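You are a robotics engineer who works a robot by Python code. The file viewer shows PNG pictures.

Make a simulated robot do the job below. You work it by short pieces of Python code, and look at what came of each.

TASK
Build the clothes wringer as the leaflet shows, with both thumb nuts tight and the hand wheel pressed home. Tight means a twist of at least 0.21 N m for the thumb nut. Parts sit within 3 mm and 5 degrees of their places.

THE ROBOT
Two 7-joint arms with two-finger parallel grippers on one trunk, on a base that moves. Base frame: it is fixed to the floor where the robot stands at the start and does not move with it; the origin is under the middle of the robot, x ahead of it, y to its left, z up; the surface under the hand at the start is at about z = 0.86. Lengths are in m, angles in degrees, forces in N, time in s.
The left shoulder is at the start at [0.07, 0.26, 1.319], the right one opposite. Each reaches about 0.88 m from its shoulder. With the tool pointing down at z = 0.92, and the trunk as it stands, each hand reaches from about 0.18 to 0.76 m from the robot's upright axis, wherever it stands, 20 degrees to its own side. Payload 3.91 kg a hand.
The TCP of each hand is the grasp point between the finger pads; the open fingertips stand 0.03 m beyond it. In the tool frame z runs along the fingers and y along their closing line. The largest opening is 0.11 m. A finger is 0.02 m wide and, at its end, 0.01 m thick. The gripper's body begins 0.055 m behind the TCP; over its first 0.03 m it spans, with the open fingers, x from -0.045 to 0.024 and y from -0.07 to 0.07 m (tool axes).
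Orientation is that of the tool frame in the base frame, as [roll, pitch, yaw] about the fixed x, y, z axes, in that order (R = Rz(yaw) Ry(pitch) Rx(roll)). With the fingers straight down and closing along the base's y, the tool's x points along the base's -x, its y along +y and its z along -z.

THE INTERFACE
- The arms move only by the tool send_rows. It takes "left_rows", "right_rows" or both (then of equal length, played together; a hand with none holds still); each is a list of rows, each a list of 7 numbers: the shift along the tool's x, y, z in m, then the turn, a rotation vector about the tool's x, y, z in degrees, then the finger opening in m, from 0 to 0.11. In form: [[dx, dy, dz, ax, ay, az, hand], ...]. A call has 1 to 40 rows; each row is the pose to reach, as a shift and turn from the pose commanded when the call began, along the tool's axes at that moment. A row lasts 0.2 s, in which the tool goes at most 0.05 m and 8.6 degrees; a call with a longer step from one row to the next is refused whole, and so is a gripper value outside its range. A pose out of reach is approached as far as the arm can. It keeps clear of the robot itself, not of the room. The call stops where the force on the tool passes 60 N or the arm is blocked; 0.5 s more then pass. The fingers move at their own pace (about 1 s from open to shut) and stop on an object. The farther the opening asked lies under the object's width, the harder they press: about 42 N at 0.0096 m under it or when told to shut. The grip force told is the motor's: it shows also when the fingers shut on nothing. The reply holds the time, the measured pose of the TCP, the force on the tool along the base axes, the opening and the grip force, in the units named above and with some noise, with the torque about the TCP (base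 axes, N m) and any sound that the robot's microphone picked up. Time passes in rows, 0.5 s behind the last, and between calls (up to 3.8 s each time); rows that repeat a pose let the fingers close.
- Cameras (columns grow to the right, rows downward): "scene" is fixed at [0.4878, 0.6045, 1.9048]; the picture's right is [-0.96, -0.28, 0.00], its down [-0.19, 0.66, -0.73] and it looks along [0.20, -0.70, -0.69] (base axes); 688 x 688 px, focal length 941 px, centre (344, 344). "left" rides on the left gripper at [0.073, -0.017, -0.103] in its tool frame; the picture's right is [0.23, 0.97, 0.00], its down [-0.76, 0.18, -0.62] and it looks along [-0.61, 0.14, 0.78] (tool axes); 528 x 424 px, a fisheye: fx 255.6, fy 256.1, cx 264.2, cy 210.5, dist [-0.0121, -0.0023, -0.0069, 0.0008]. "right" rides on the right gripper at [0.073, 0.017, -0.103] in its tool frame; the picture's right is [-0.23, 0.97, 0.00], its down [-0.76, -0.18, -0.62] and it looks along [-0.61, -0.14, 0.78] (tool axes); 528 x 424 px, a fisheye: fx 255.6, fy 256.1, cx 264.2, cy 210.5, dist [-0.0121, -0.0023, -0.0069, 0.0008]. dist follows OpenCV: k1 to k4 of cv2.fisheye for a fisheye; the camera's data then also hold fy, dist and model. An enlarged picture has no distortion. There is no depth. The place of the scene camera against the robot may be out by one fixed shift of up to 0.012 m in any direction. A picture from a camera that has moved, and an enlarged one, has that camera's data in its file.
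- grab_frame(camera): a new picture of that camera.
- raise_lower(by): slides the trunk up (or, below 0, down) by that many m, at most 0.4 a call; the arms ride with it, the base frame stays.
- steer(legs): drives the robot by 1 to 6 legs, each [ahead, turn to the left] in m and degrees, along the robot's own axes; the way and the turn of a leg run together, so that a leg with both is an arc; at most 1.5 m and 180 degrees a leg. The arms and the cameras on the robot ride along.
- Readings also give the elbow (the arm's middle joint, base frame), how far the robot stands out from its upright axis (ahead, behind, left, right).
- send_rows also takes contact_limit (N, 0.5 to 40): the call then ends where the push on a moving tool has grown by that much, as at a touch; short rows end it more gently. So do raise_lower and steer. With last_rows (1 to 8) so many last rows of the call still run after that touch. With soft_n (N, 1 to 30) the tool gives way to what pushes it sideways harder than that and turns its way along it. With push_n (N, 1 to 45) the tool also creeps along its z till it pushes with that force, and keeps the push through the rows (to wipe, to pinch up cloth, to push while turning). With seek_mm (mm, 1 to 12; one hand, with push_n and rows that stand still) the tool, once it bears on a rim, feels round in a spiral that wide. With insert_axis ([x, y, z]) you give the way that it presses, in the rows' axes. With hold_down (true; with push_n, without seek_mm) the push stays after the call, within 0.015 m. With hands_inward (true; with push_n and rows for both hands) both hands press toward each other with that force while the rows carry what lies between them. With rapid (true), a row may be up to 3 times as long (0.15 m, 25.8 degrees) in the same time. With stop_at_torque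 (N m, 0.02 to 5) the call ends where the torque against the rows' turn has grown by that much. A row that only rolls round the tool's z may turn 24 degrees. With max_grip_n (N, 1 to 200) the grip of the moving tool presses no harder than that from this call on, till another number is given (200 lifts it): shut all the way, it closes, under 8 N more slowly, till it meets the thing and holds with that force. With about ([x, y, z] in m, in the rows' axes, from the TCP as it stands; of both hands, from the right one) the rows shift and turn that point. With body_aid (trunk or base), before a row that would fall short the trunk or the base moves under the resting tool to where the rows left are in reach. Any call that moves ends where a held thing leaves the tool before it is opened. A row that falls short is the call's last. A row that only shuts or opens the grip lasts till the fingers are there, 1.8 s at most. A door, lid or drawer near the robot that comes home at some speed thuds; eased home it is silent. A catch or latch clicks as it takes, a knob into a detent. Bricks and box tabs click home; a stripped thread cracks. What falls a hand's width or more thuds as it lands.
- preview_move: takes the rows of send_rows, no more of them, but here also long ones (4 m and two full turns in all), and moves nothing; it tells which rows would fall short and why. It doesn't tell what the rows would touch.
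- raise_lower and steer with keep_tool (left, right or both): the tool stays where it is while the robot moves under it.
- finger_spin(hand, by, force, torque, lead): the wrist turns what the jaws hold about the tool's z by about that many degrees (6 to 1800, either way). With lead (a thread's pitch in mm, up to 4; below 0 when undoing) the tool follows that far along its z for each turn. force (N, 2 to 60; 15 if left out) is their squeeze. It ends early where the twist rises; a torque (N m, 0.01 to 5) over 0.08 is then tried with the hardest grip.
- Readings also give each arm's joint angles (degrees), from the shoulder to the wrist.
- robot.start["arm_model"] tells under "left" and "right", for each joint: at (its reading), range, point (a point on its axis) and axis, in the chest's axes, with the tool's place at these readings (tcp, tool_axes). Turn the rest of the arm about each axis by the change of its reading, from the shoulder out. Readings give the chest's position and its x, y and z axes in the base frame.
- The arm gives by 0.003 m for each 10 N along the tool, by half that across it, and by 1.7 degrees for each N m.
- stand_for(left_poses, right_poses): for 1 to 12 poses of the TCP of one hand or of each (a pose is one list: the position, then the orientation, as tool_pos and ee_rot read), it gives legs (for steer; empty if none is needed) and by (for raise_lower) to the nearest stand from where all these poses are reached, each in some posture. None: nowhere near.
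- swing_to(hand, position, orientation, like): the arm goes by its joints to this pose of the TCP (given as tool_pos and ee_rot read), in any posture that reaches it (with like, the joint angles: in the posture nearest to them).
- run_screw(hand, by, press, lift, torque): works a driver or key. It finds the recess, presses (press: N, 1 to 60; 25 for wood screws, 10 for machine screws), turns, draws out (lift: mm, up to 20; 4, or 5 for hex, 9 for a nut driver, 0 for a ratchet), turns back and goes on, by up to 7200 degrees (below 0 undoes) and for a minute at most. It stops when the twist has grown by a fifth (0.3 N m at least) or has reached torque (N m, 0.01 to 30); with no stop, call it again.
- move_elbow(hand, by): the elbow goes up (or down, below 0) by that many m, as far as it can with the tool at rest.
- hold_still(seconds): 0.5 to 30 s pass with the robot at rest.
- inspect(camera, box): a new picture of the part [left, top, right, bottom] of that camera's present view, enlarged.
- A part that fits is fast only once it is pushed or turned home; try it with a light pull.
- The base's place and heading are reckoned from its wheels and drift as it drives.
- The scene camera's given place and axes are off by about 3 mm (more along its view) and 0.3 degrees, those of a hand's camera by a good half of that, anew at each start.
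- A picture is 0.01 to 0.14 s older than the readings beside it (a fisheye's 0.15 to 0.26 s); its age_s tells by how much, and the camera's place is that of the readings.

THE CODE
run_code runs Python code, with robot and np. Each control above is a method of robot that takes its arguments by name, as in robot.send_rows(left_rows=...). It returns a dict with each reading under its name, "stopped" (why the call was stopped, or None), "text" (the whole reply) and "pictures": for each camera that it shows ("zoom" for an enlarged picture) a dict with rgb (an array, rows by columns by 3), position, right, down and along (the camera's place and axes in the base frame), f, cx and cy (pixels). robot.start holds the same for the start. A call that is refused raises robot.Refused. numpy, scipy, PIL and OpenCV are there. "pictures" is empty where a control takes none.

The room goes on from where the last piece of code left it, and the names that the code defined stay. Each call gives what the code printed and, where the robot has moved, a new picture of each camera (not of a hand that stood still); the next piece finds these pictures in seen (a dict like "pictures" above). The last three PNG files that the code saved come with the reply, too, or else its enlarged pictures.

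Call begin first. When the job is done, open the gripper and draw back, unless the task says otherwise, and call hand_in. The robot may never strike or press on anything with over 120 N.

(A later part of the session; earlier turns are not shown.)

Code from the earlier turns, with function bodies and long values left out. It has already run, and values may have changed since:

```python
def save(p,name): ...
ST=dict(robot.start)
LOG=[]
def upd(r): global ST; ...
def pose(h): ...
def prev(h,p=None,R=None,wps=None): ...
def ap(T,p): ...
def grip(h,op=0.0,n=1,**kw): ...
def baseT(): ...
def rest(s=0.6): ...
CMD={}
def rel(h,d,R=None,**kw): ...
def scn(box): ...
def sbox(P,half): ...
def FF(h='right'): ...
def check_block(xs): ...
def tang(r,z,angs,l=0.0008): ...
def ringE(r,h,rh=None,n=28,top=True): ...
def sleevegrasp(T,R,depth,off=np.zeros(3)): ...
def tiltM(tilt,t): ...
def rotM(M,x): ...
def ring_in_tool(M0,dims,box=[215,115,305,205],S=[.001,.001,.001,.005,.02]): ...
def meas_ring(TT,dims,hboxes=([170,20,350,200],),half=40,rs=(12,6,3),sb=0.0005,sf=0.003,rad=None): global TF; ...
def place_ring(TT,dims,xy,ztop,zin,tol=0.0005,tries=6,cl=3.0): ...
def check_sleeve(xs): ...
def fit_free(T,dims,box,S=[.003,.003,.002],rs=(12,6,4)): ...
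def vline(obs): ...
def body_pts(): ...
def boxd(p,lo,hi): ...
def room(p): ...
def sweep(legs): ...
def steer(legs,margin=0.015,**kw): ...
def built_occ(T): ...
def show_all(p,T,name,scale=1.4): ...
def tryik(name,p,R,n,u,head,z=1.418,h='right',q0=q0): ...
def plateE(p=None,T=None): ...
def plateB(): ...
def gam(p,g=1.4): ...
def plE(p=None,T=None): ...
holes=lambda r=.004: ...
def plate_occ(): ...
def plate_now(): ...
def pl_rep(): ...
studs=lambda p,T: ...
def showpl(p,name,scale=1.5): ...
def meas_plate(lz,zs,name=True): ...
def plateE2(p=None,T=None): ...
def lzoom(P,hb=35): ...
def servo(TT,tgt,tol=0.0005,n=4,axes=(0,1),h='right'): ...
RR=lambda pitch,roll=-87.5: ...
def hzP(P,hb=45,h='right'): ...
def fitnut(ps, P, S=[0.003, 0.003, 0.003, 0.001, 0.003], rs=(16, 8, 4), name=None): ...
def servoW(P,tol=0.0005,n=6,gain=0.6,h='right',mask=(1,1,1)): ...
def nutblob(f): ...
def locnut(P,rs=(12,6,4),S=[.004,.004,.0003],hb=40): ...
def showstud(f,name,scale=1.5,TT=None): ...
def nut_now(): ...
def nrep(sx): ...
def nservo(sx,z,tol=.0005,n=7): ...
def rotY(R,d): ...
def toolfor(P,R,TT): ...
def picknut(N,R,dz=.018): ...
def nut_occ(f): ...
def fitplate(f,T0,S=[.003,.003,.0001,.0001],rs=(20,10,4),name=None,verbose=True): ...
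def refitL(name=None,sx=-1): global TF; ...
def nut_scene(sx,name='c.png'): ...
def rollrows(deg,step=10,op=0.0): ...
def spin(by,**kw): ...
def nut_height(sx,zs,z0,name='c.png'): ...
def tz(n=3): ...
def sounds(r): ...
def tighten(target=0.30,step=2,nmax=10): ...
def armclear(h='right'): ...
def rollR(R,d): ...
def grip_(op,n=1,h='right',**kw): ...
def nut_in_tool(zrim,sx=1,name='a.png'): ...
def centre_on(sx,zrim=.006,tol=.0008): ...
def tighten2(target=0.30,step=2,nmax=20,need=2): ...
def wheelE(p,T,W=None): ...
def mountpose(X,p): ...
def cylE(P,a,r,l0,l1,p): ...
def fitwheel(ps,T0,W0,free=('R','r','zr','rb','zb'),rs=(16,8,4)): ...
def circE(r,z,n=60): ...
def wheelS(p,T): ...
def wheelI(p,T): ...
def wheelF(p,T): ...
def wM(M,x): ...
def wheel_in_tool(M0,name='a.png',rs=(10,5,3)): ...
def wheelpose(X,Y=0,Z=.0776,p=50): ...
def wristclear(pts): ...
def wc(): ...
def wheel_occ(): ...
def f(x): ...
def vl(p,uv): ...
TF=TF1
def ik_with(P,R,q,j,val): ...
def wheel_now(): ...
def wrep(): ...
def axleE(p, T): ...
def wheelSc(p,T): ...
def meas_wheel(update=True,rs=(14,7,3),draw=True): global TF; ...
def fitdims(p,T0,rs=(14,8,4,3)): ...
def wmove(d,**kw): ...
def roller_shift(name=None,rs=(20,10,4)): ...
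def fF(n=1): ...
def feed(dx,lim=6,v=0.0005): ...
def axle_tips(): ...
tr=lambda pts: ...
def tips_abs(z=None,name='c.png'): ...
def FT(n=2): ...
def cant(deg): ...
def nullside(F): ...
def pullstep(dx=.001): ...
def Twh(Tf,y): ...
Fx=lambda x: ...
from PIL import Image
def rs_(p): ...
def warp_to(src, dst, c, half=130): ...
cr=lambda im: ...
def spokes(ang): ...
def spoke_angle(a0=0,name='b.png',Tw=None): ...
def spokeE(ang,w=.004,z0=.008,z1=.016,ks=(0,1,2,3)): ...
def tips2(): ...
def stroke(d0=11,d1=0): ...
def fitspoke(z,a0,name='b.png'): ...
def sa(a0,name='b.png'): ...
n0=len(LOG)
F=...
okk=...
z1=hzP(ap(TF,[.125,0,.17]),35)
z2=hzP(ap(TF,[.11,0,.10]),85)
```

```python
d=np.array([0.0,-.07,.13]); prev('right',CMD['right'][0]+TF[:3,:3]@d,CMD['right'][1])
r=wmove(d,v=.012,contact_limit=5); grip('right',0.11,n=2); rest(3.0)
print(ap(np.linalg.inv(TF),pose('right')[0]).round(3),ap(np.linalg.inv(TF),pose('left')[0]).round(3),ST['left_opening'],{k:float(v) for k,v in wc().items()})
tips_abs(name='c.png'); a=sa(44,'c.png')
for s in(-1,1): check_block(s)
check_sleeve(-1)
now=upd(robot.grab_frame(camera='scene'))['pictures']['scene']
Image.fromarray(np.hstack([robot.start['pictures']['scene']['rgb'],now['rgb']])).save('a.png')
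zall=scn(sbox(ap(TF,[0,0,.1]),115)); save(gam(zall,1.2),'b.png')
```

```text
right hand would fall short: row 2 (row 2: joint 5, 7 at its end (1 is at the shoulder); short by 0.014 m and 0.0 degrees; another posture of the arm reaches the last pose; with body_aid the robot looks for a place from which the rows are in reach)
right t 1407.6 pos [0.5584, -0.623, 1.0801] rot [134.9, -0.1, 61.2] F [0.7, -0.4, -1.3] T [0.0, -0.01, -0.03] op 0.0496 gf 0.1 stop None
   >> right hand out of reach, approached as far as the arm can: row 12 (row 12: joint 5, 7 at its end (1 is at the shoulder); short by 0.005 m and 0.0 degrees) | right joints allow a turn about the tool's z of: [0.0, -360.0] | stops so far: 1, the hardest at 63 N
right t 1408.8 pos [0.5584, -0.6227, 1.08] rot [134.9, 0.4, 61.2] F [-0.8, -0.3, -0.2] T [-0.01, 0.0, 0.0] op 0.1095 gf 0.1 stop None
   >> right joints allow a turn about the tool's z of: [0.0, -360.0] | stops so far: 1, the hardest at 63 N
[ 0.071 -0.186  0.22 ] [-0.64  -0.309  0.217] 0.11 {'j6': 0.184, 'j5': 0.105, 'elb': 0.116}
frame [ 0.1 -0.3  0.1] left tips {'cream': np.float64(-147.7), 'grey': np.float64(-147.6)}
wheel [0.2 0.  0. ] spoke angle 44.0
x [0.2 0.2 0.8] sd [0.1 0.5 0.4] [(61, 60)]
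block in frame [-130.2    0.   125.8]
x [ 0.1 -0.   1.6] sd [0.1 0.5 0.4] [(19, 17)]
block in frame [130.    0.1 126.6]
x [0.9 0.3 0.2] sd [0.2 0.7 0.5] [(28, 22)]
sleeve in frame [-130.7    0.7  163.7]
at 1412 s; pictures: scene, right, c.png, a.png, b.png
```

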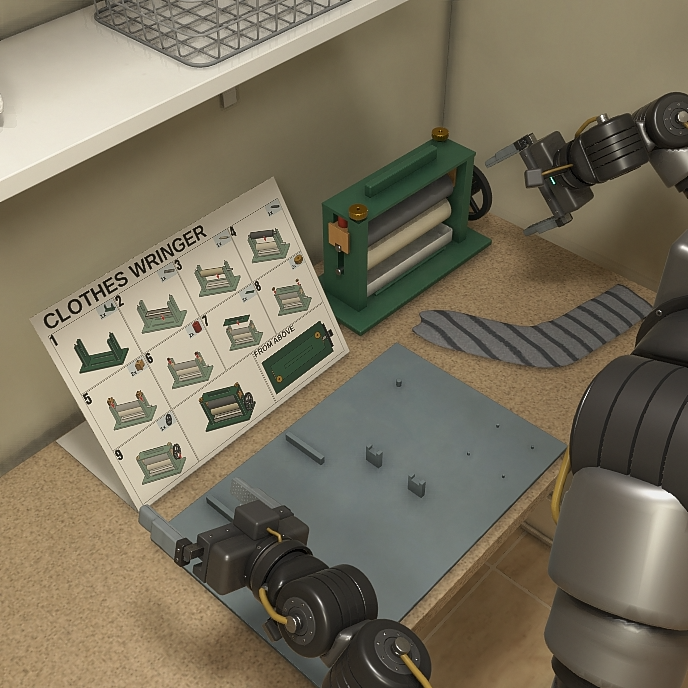

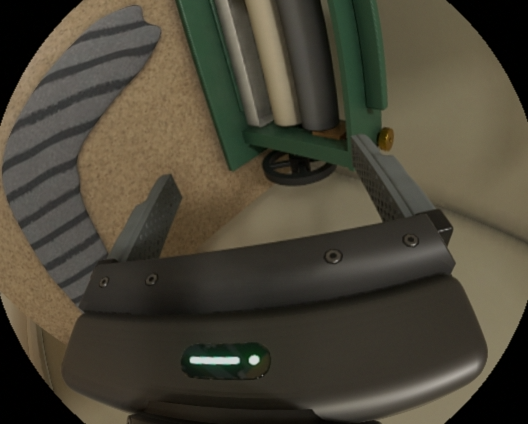

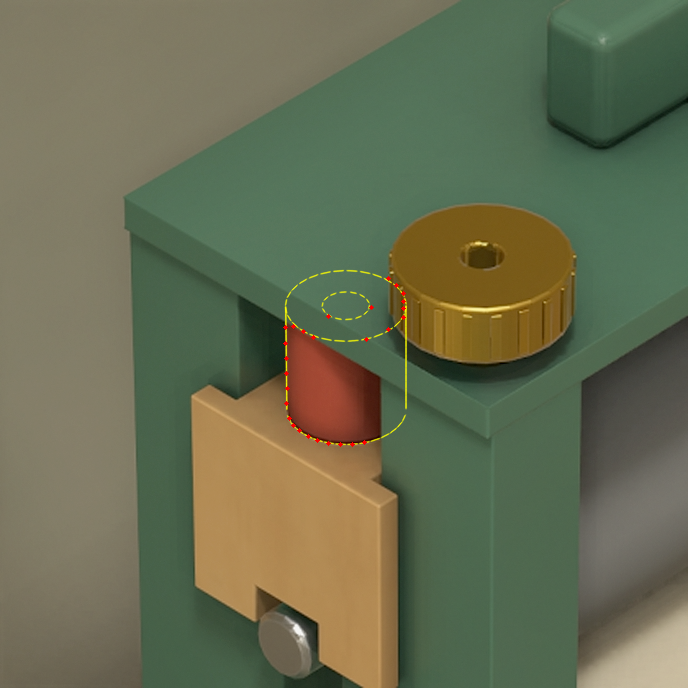

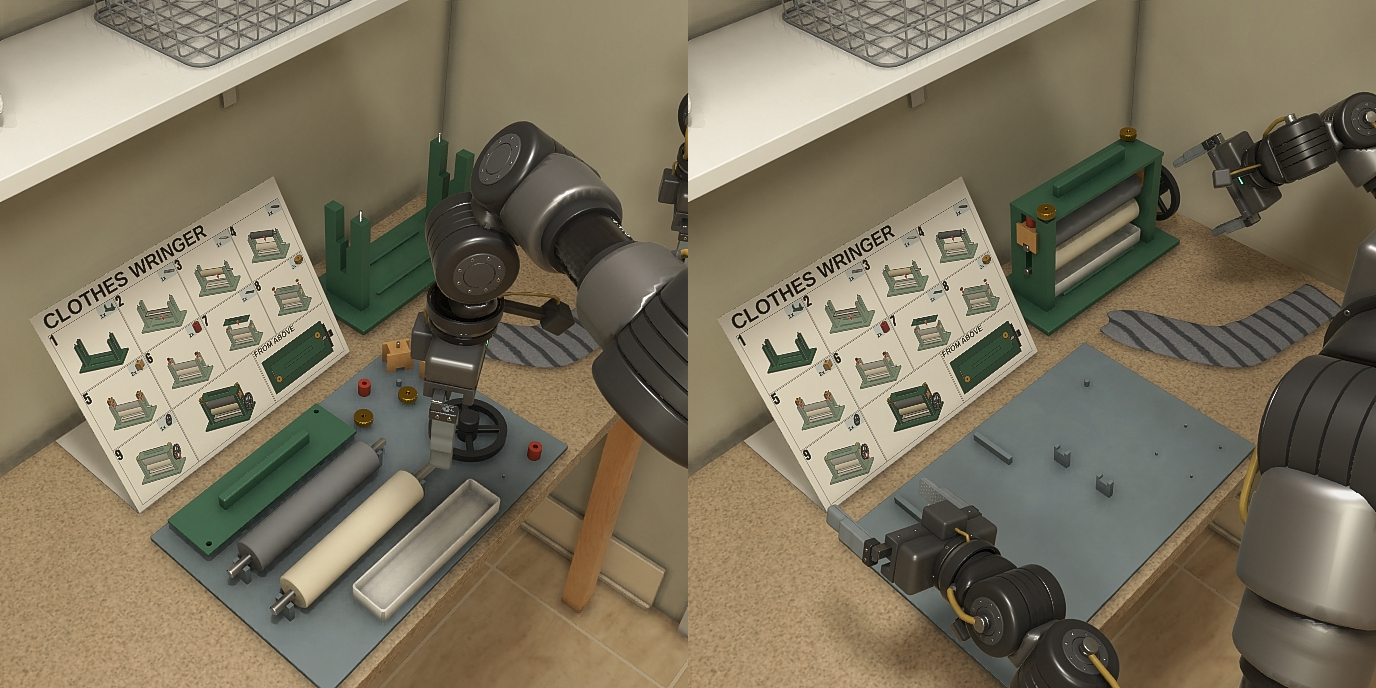

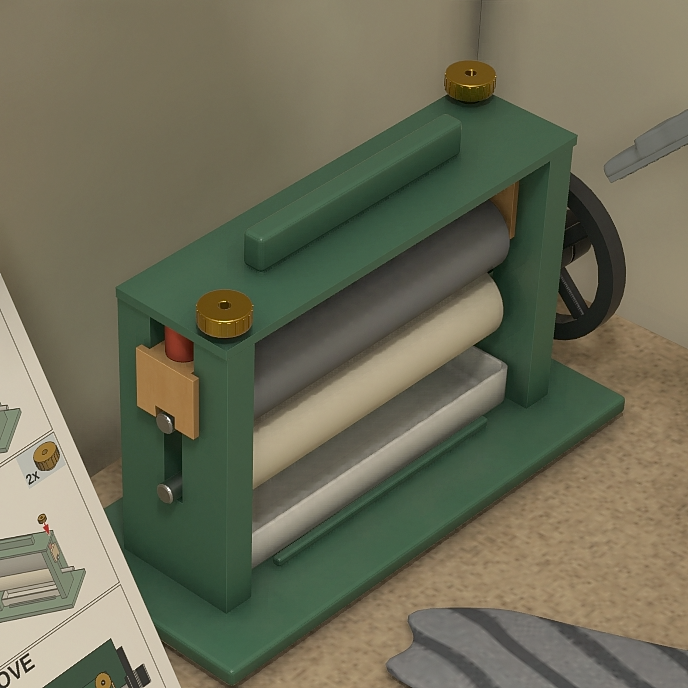

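```python
print(np.round(ST['right_joint angles']),ST['right_elbow'],ST['stands out'])
for d in([0,-.05,-.02],[-.04,-.05,-.02],[-.04,-.05,0],[0,-.05,0]):
    print(d); prev('right',CMD['right'][0]+TF[:3,:3]@np.array(d),CMD['right'][1])
```

```text
[ 15.  22.  14. 114. -82. -67. 172.] [0.2225, -0.502, 1.0964] [0.614, 0.284, 0.56, 0.493]
[0, -0.05, -0.02]
every row is in reach
[-0.04, -0.05, -0.02]
every row is in reach
[-0.04, -0.05, 0]
right hand would fall short: row 1 (row 1: joint 5, 7 at its end (1 is at the shoulder); short by 0.054 m and 0.0 degrees; another posture of the arm reaches the last pose; with body_aid the robot looks for a place from which the rows are in reach)
[0, -0.05, 0]
right hand would fall short: row 1 (row 1: joint 5, 7 at its end (1 is at the shoulder); short by 0.038 m and 0.0 degrees; another posture of the arm reaches the last pose; with body_aid the robot looks for a place from which the rows are in reach)
at 1412 s; pictures: scene
```

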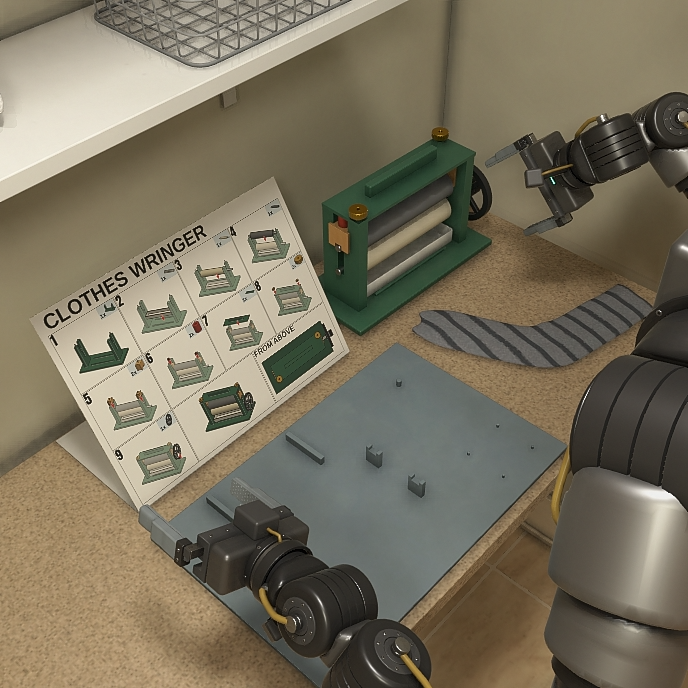

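```python
print(ST['robot x, y, heading'], baseT()); print(sweep([(-.07,0)]))
seenxy=[tuple(np.round(l['robot x, y, heading'],2)) for l in LOG if 'robot x, y, heading' in l]
u=[]; [u.append(s) for s in seenxy if not u or s!=u[-1]]; print([tuple(map(float,s)) for s in u])
```

```text
[0.2209, -0.0499, -25.1] (array([0.2202, 0.0528]), -25.1)
{'frame': np.float64(0.09154758010615577), 'rwall': np.float64(0.10963952515553477), 'bwall': np.float64(0.25978952715498793), 'shelf': np.float64(0.2667371500638521), 'table': np.float64(0.12264765861362983), 'parts': np.float64(0.0840613302281463), 'leaflet': np.float64(0.22413688423248443)}
[(-0.0, -0.0, 0.1), (0.19, 0.0, -0.0), (0.12, 0.37, 1.0), (0.12, 0.37, 1.1), (0.0, 0.37, 0.7), (-0.07, 0.11, 13.8), (-0.07, 0.11, -26.6), (0.19, -0.03, -27.0), (0.32, -0.09, -27.1), (0.2, -0.03, -26.5), (0.03, 0.05, 16.6), (0.03, 0.05, 16.5), (0.03, 0.06, -25.4), (0.28, -0.06, -25.6), (0.1, 0.02, -25.8), (0.1, 0.02, 14.5), (0.1, 0.02, -24.4), (0.28, -0.06, -24.7), (0.14, 0.0, -25.2), (0.23, -0.04, -25.0), (0.15, 0.0, -25.1), (0.22, -0.03, -25.3), (0.22, -0.03, -25.2), (0.22, -0.03, -25.3), (0.15, 0.0, -25.2), (0.16, -0.0, -11.6), (0.16, 0.0, -25.0), (0.22, -0.03, -24.9), (-0.01, 0.08, -24.5), (-0.01, 0.08, -24.6), (0.16, -0.0, -24.4), (0.23, -0.04, -24.4), (0.14, 0.01, -24.2), (0.14, 0.01, -4.9), (0.14, 0.01, -5.0), (0.14, 0.01, -4.9), (0.14, 0.01, -5.0), (0.14, 0.01, -4.9), (-0.0, 0.02, -5.1), (0.09, 0.0, 14.9), (0.09, 0.01, -4.1), (0.09, 0.01, -23.8), (0.24, -0.06, -23.7), (0.2, -0.04, -23.5), (0.13, -0.01, -4.4), (0.13, -0.01, -4.3), (0.13, -0.01, -4.4), (0.13, -0.01, -4.3), (0.13, -0.01, -4.4), (0.13, -0.01, -4.3), (0.13, -0.01, -4.4), (0.13, -0.01, -4.3), (0.13, -0.01, -4.4), (0.13, -0.01, -4.3), (0.13, -0.01, -4.4), (0.13, -0.01, -4.3), (0.13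, -0.01, -4.4), (0.13, -0.01, -4.3), (0.13, -0.01, -4.4), (0.13, -0.01, -4.3), (0.13, -0.01, -4.4), (0.13, -0.01, -4.3), (0.13, -0.01, -4.4), (0.13, -0.01, -4.3), (0.13, -0.01, -4.4), (0.13, -0.01, -4.3), (0.13, -0.01, -4.4), (0.13, -0.01, -4.3), (0.13, -0.01, -4.4), (0.13, -0.0, -25.1), (0.13, -0.0, -25.0), (0.13, -0.0, -25.1), (0.27, -0.07, -24.8), (0.27, -0.07, -24.9), (0.27, -0.07, -24.8), (0.27, -0.07, -24.9), (0.27, -0.07, -24.8), (0.27, -0.07, -24.9), (0.27, -0.07, -24.8), (0.27, -0.07, -24.9), (0.27, -0.07, -24.8), (0.27, -0.07, -24.9), (0.27, -0.07, -24.8), (0.03, 0.04, -25.2), (0.03, 0.04, -12.5), (-0.07, 0.09, -25.2), (0.22, -0.05, -25.1), (0.22, -0.05, -25.2), (0.22, -0.05, -25.1), (0.22, -0.05, -25.2), (0.22, -0.05, -25.1), (0.22, -0.05, -25.2), (0.22, -0.05, -25.1), (0.22, -0.05, -25.2), (0.22, -0.05, -25.1), (0.22, -0.05, -25.2), (0.22, -0.05, -25.1), (0.22, -0.05, -25.2), (0.22, -0.05, -25.1), (0.22, -0.05, -25.2), (0.22, -0.05, -25.1), (0.22, -0.05, -25.2), (0.22, -0.05, -25.1), (0.22, -0.05, -25.2), (0.22, -0.05, -25.1), (0.22, -0.05, -25.2), (0.22, -0.05, -25.1), (0.22, -0.05, -25.2), (0.22, -0.05, -25.1), (0.22, -0.05, -25.2), (0.22, -0.05, -25.1), (0.22, -0.05, -25.2), (0.22, -0.05, -25.1), (0.22, -0.05, -25.2), (0.22, -0.05, -25.1), (0.22, -0.05, -25.2), (0.22, -0.05, -25.1), (0.22, -0.05, -25.2), (0.22, -0.05, -25.1), (0.22, -0.05, -25.2), (0.22, -0.05, -25.1), (0.22, -0.05, -25.2), (0.22, -0.05, -25.1), (0.22, -0.05, -25.2), (0.22, -0.05, -25.1), (0.22, -0.05, -25.2), (0.22, -0.05, -25.1), (0.22, -0.05, -25.2), (0.22, -0.05, -25.1), (0.22, -0.05, -25.2), (0.22, -0.05, -25.1), (0.22, -0.05, -25.2), (0.22, -0.05, -25.1), (0.22, -0.05, -25.2), (0.22, -0.05, -25.1), (0.22, -0.05, -25.2), (0.22, -0.05, -25.1), (0.22, -0.05, -25.2), (0.22, -0.05, -25.1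), (0.22, -0.05, -25.2), (0.22, -0.05, -25.1), (0.22, -0.05, -25.2), (0.22, -0.05, -25.1), (0.22, -0.05, -25.2), (0.22, -0.05, -25.1), (0.22, -0.05, -25.2), (0.22, -0.05, -25.1), (0.22, -0.05, -25.2), (0.22, -0.05, -25.1), (0.22, -0.05, -25.2), (0.22, -0.05, -25.1), (0.22, -0.05, -25.2), (0.22, -0.05, -25.1), (0.22, -0.05, -25.2), (0.22, -0.05, -25.1), (0.22, -0.05, -25.2), (0.22, -0.05, -25.1), (0.22, -0.05, -25.2), (0.22, -0.05, -25.1), (0.22, -0.05, -25.2), (0.22, -0.05, -25.1), (0.22, -0.05, -25.2), (0.22, -0.05, -25.1), (0.22, -0.05, -25.2), (0.22, -0.05, -25.1), (0.22, -0.05, -25.2), (0.22, -0.05, -25.1), (0.22, -0.05, -25.2), (0.22, -0.05, -25.1), (0.22, -0.05, -25.2), (0.22, -0.05, -25.1), (0.22, -0.05, -25.2), (0.22, -0.05, -25.1), (0.22, -0.05, -25.2), (0.22, -0.05, -25.1)]
at 1412 s; pictures: none, as the robot has not moved
```

```python
r=steer([(-.10,0)]); print(sounds(r)); rest(3)
z,res=tips2(); a=sa(44,'c.png')
zL=scn(sbox(ap(TF,[-.13,-.028,.205]),22)); zR=scn(sbox(ap(TF,[.13,.028,.205]),22))
Image.fromarray(np.hstack([cr(zL['rgb']),cr(zR['rgb'])])).save('a.png')
zall=scn(sbox(ap(TF,[0,0,.1]),115)); save(gam(zall,1.2),'b.png')
print(ST['right_opening'],ST['left_opening'],ST['right_force'],ST['left_force'])
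```

```text
sweep {'frame': 0.091, 'rwall': 0.109, 'bwall': 0.259, 'shelf': 0.266, 'table': 0.123, 'parts': 0.084, 'leaflet': 0.223}
(array([0.1244, 0.0533]), -25.2) None [0.615, 0.284, 0.56, 0.493]
[]
   XY shifts {'cream': [1.5, 1.5], 'grey': [1.4, -0.2], 'block': [-0.8, -0.0], 'frame': [0.0, -0.0]}
wheel [0.2 0.  0. ] spoke angle 44.0
0.1095 0.11 [0.8, 0.4, -0.4] [-0.1, 0.5, -1.3]
at 1417 s; pictures: scene, right, left, c.png, a.png, b.png
```

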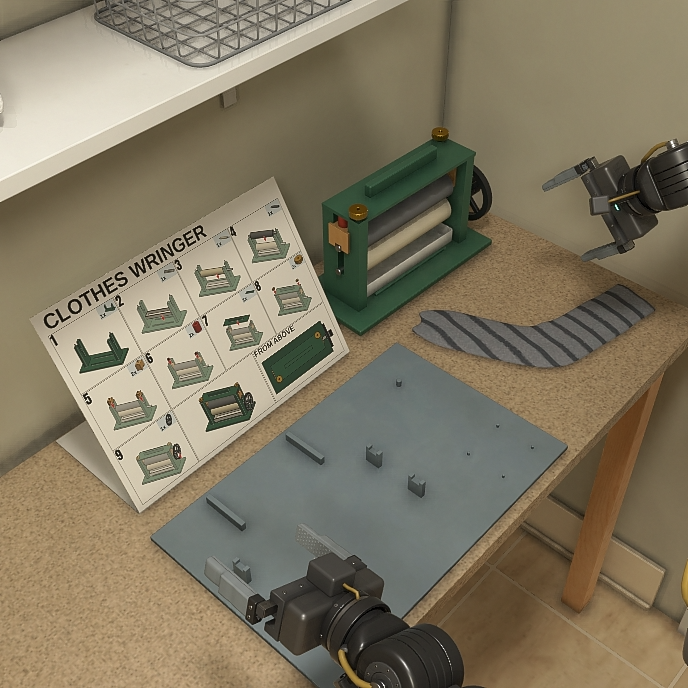

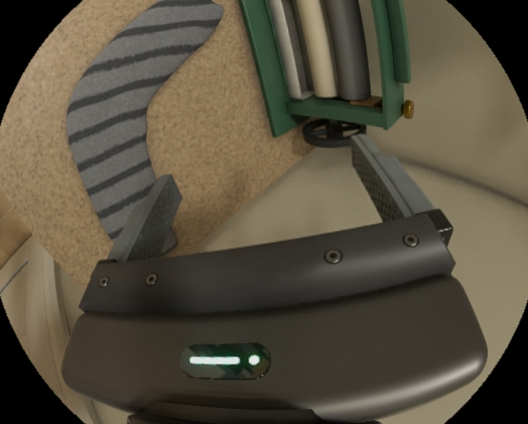

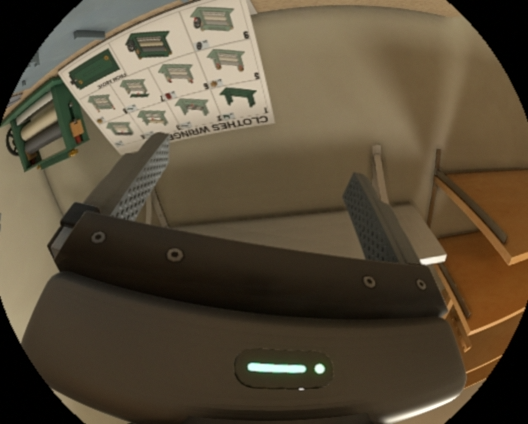

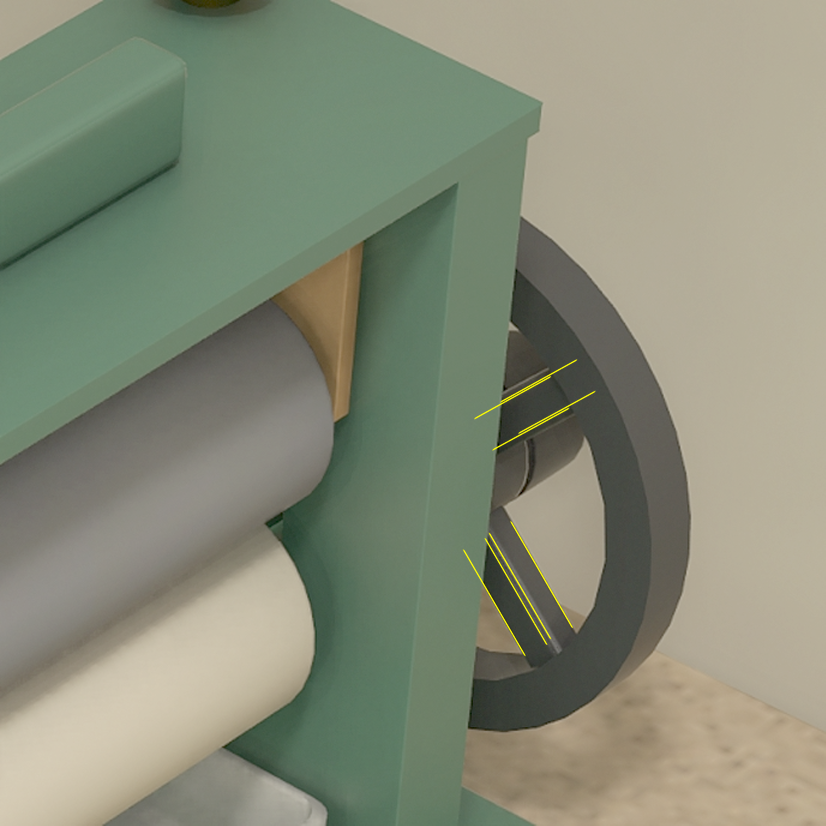

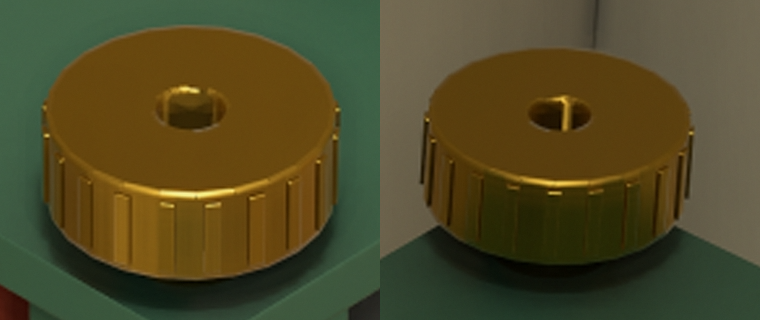

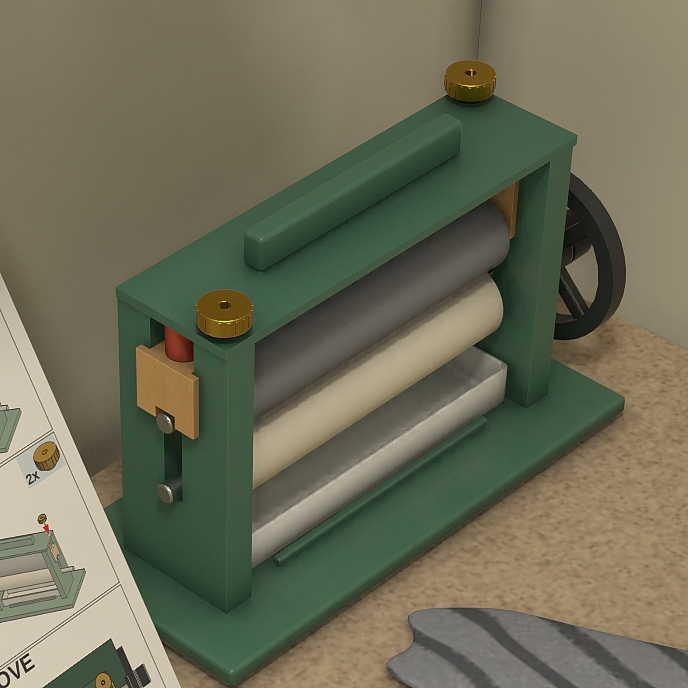

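Request:
hand_in()

```text
Handed in.
```

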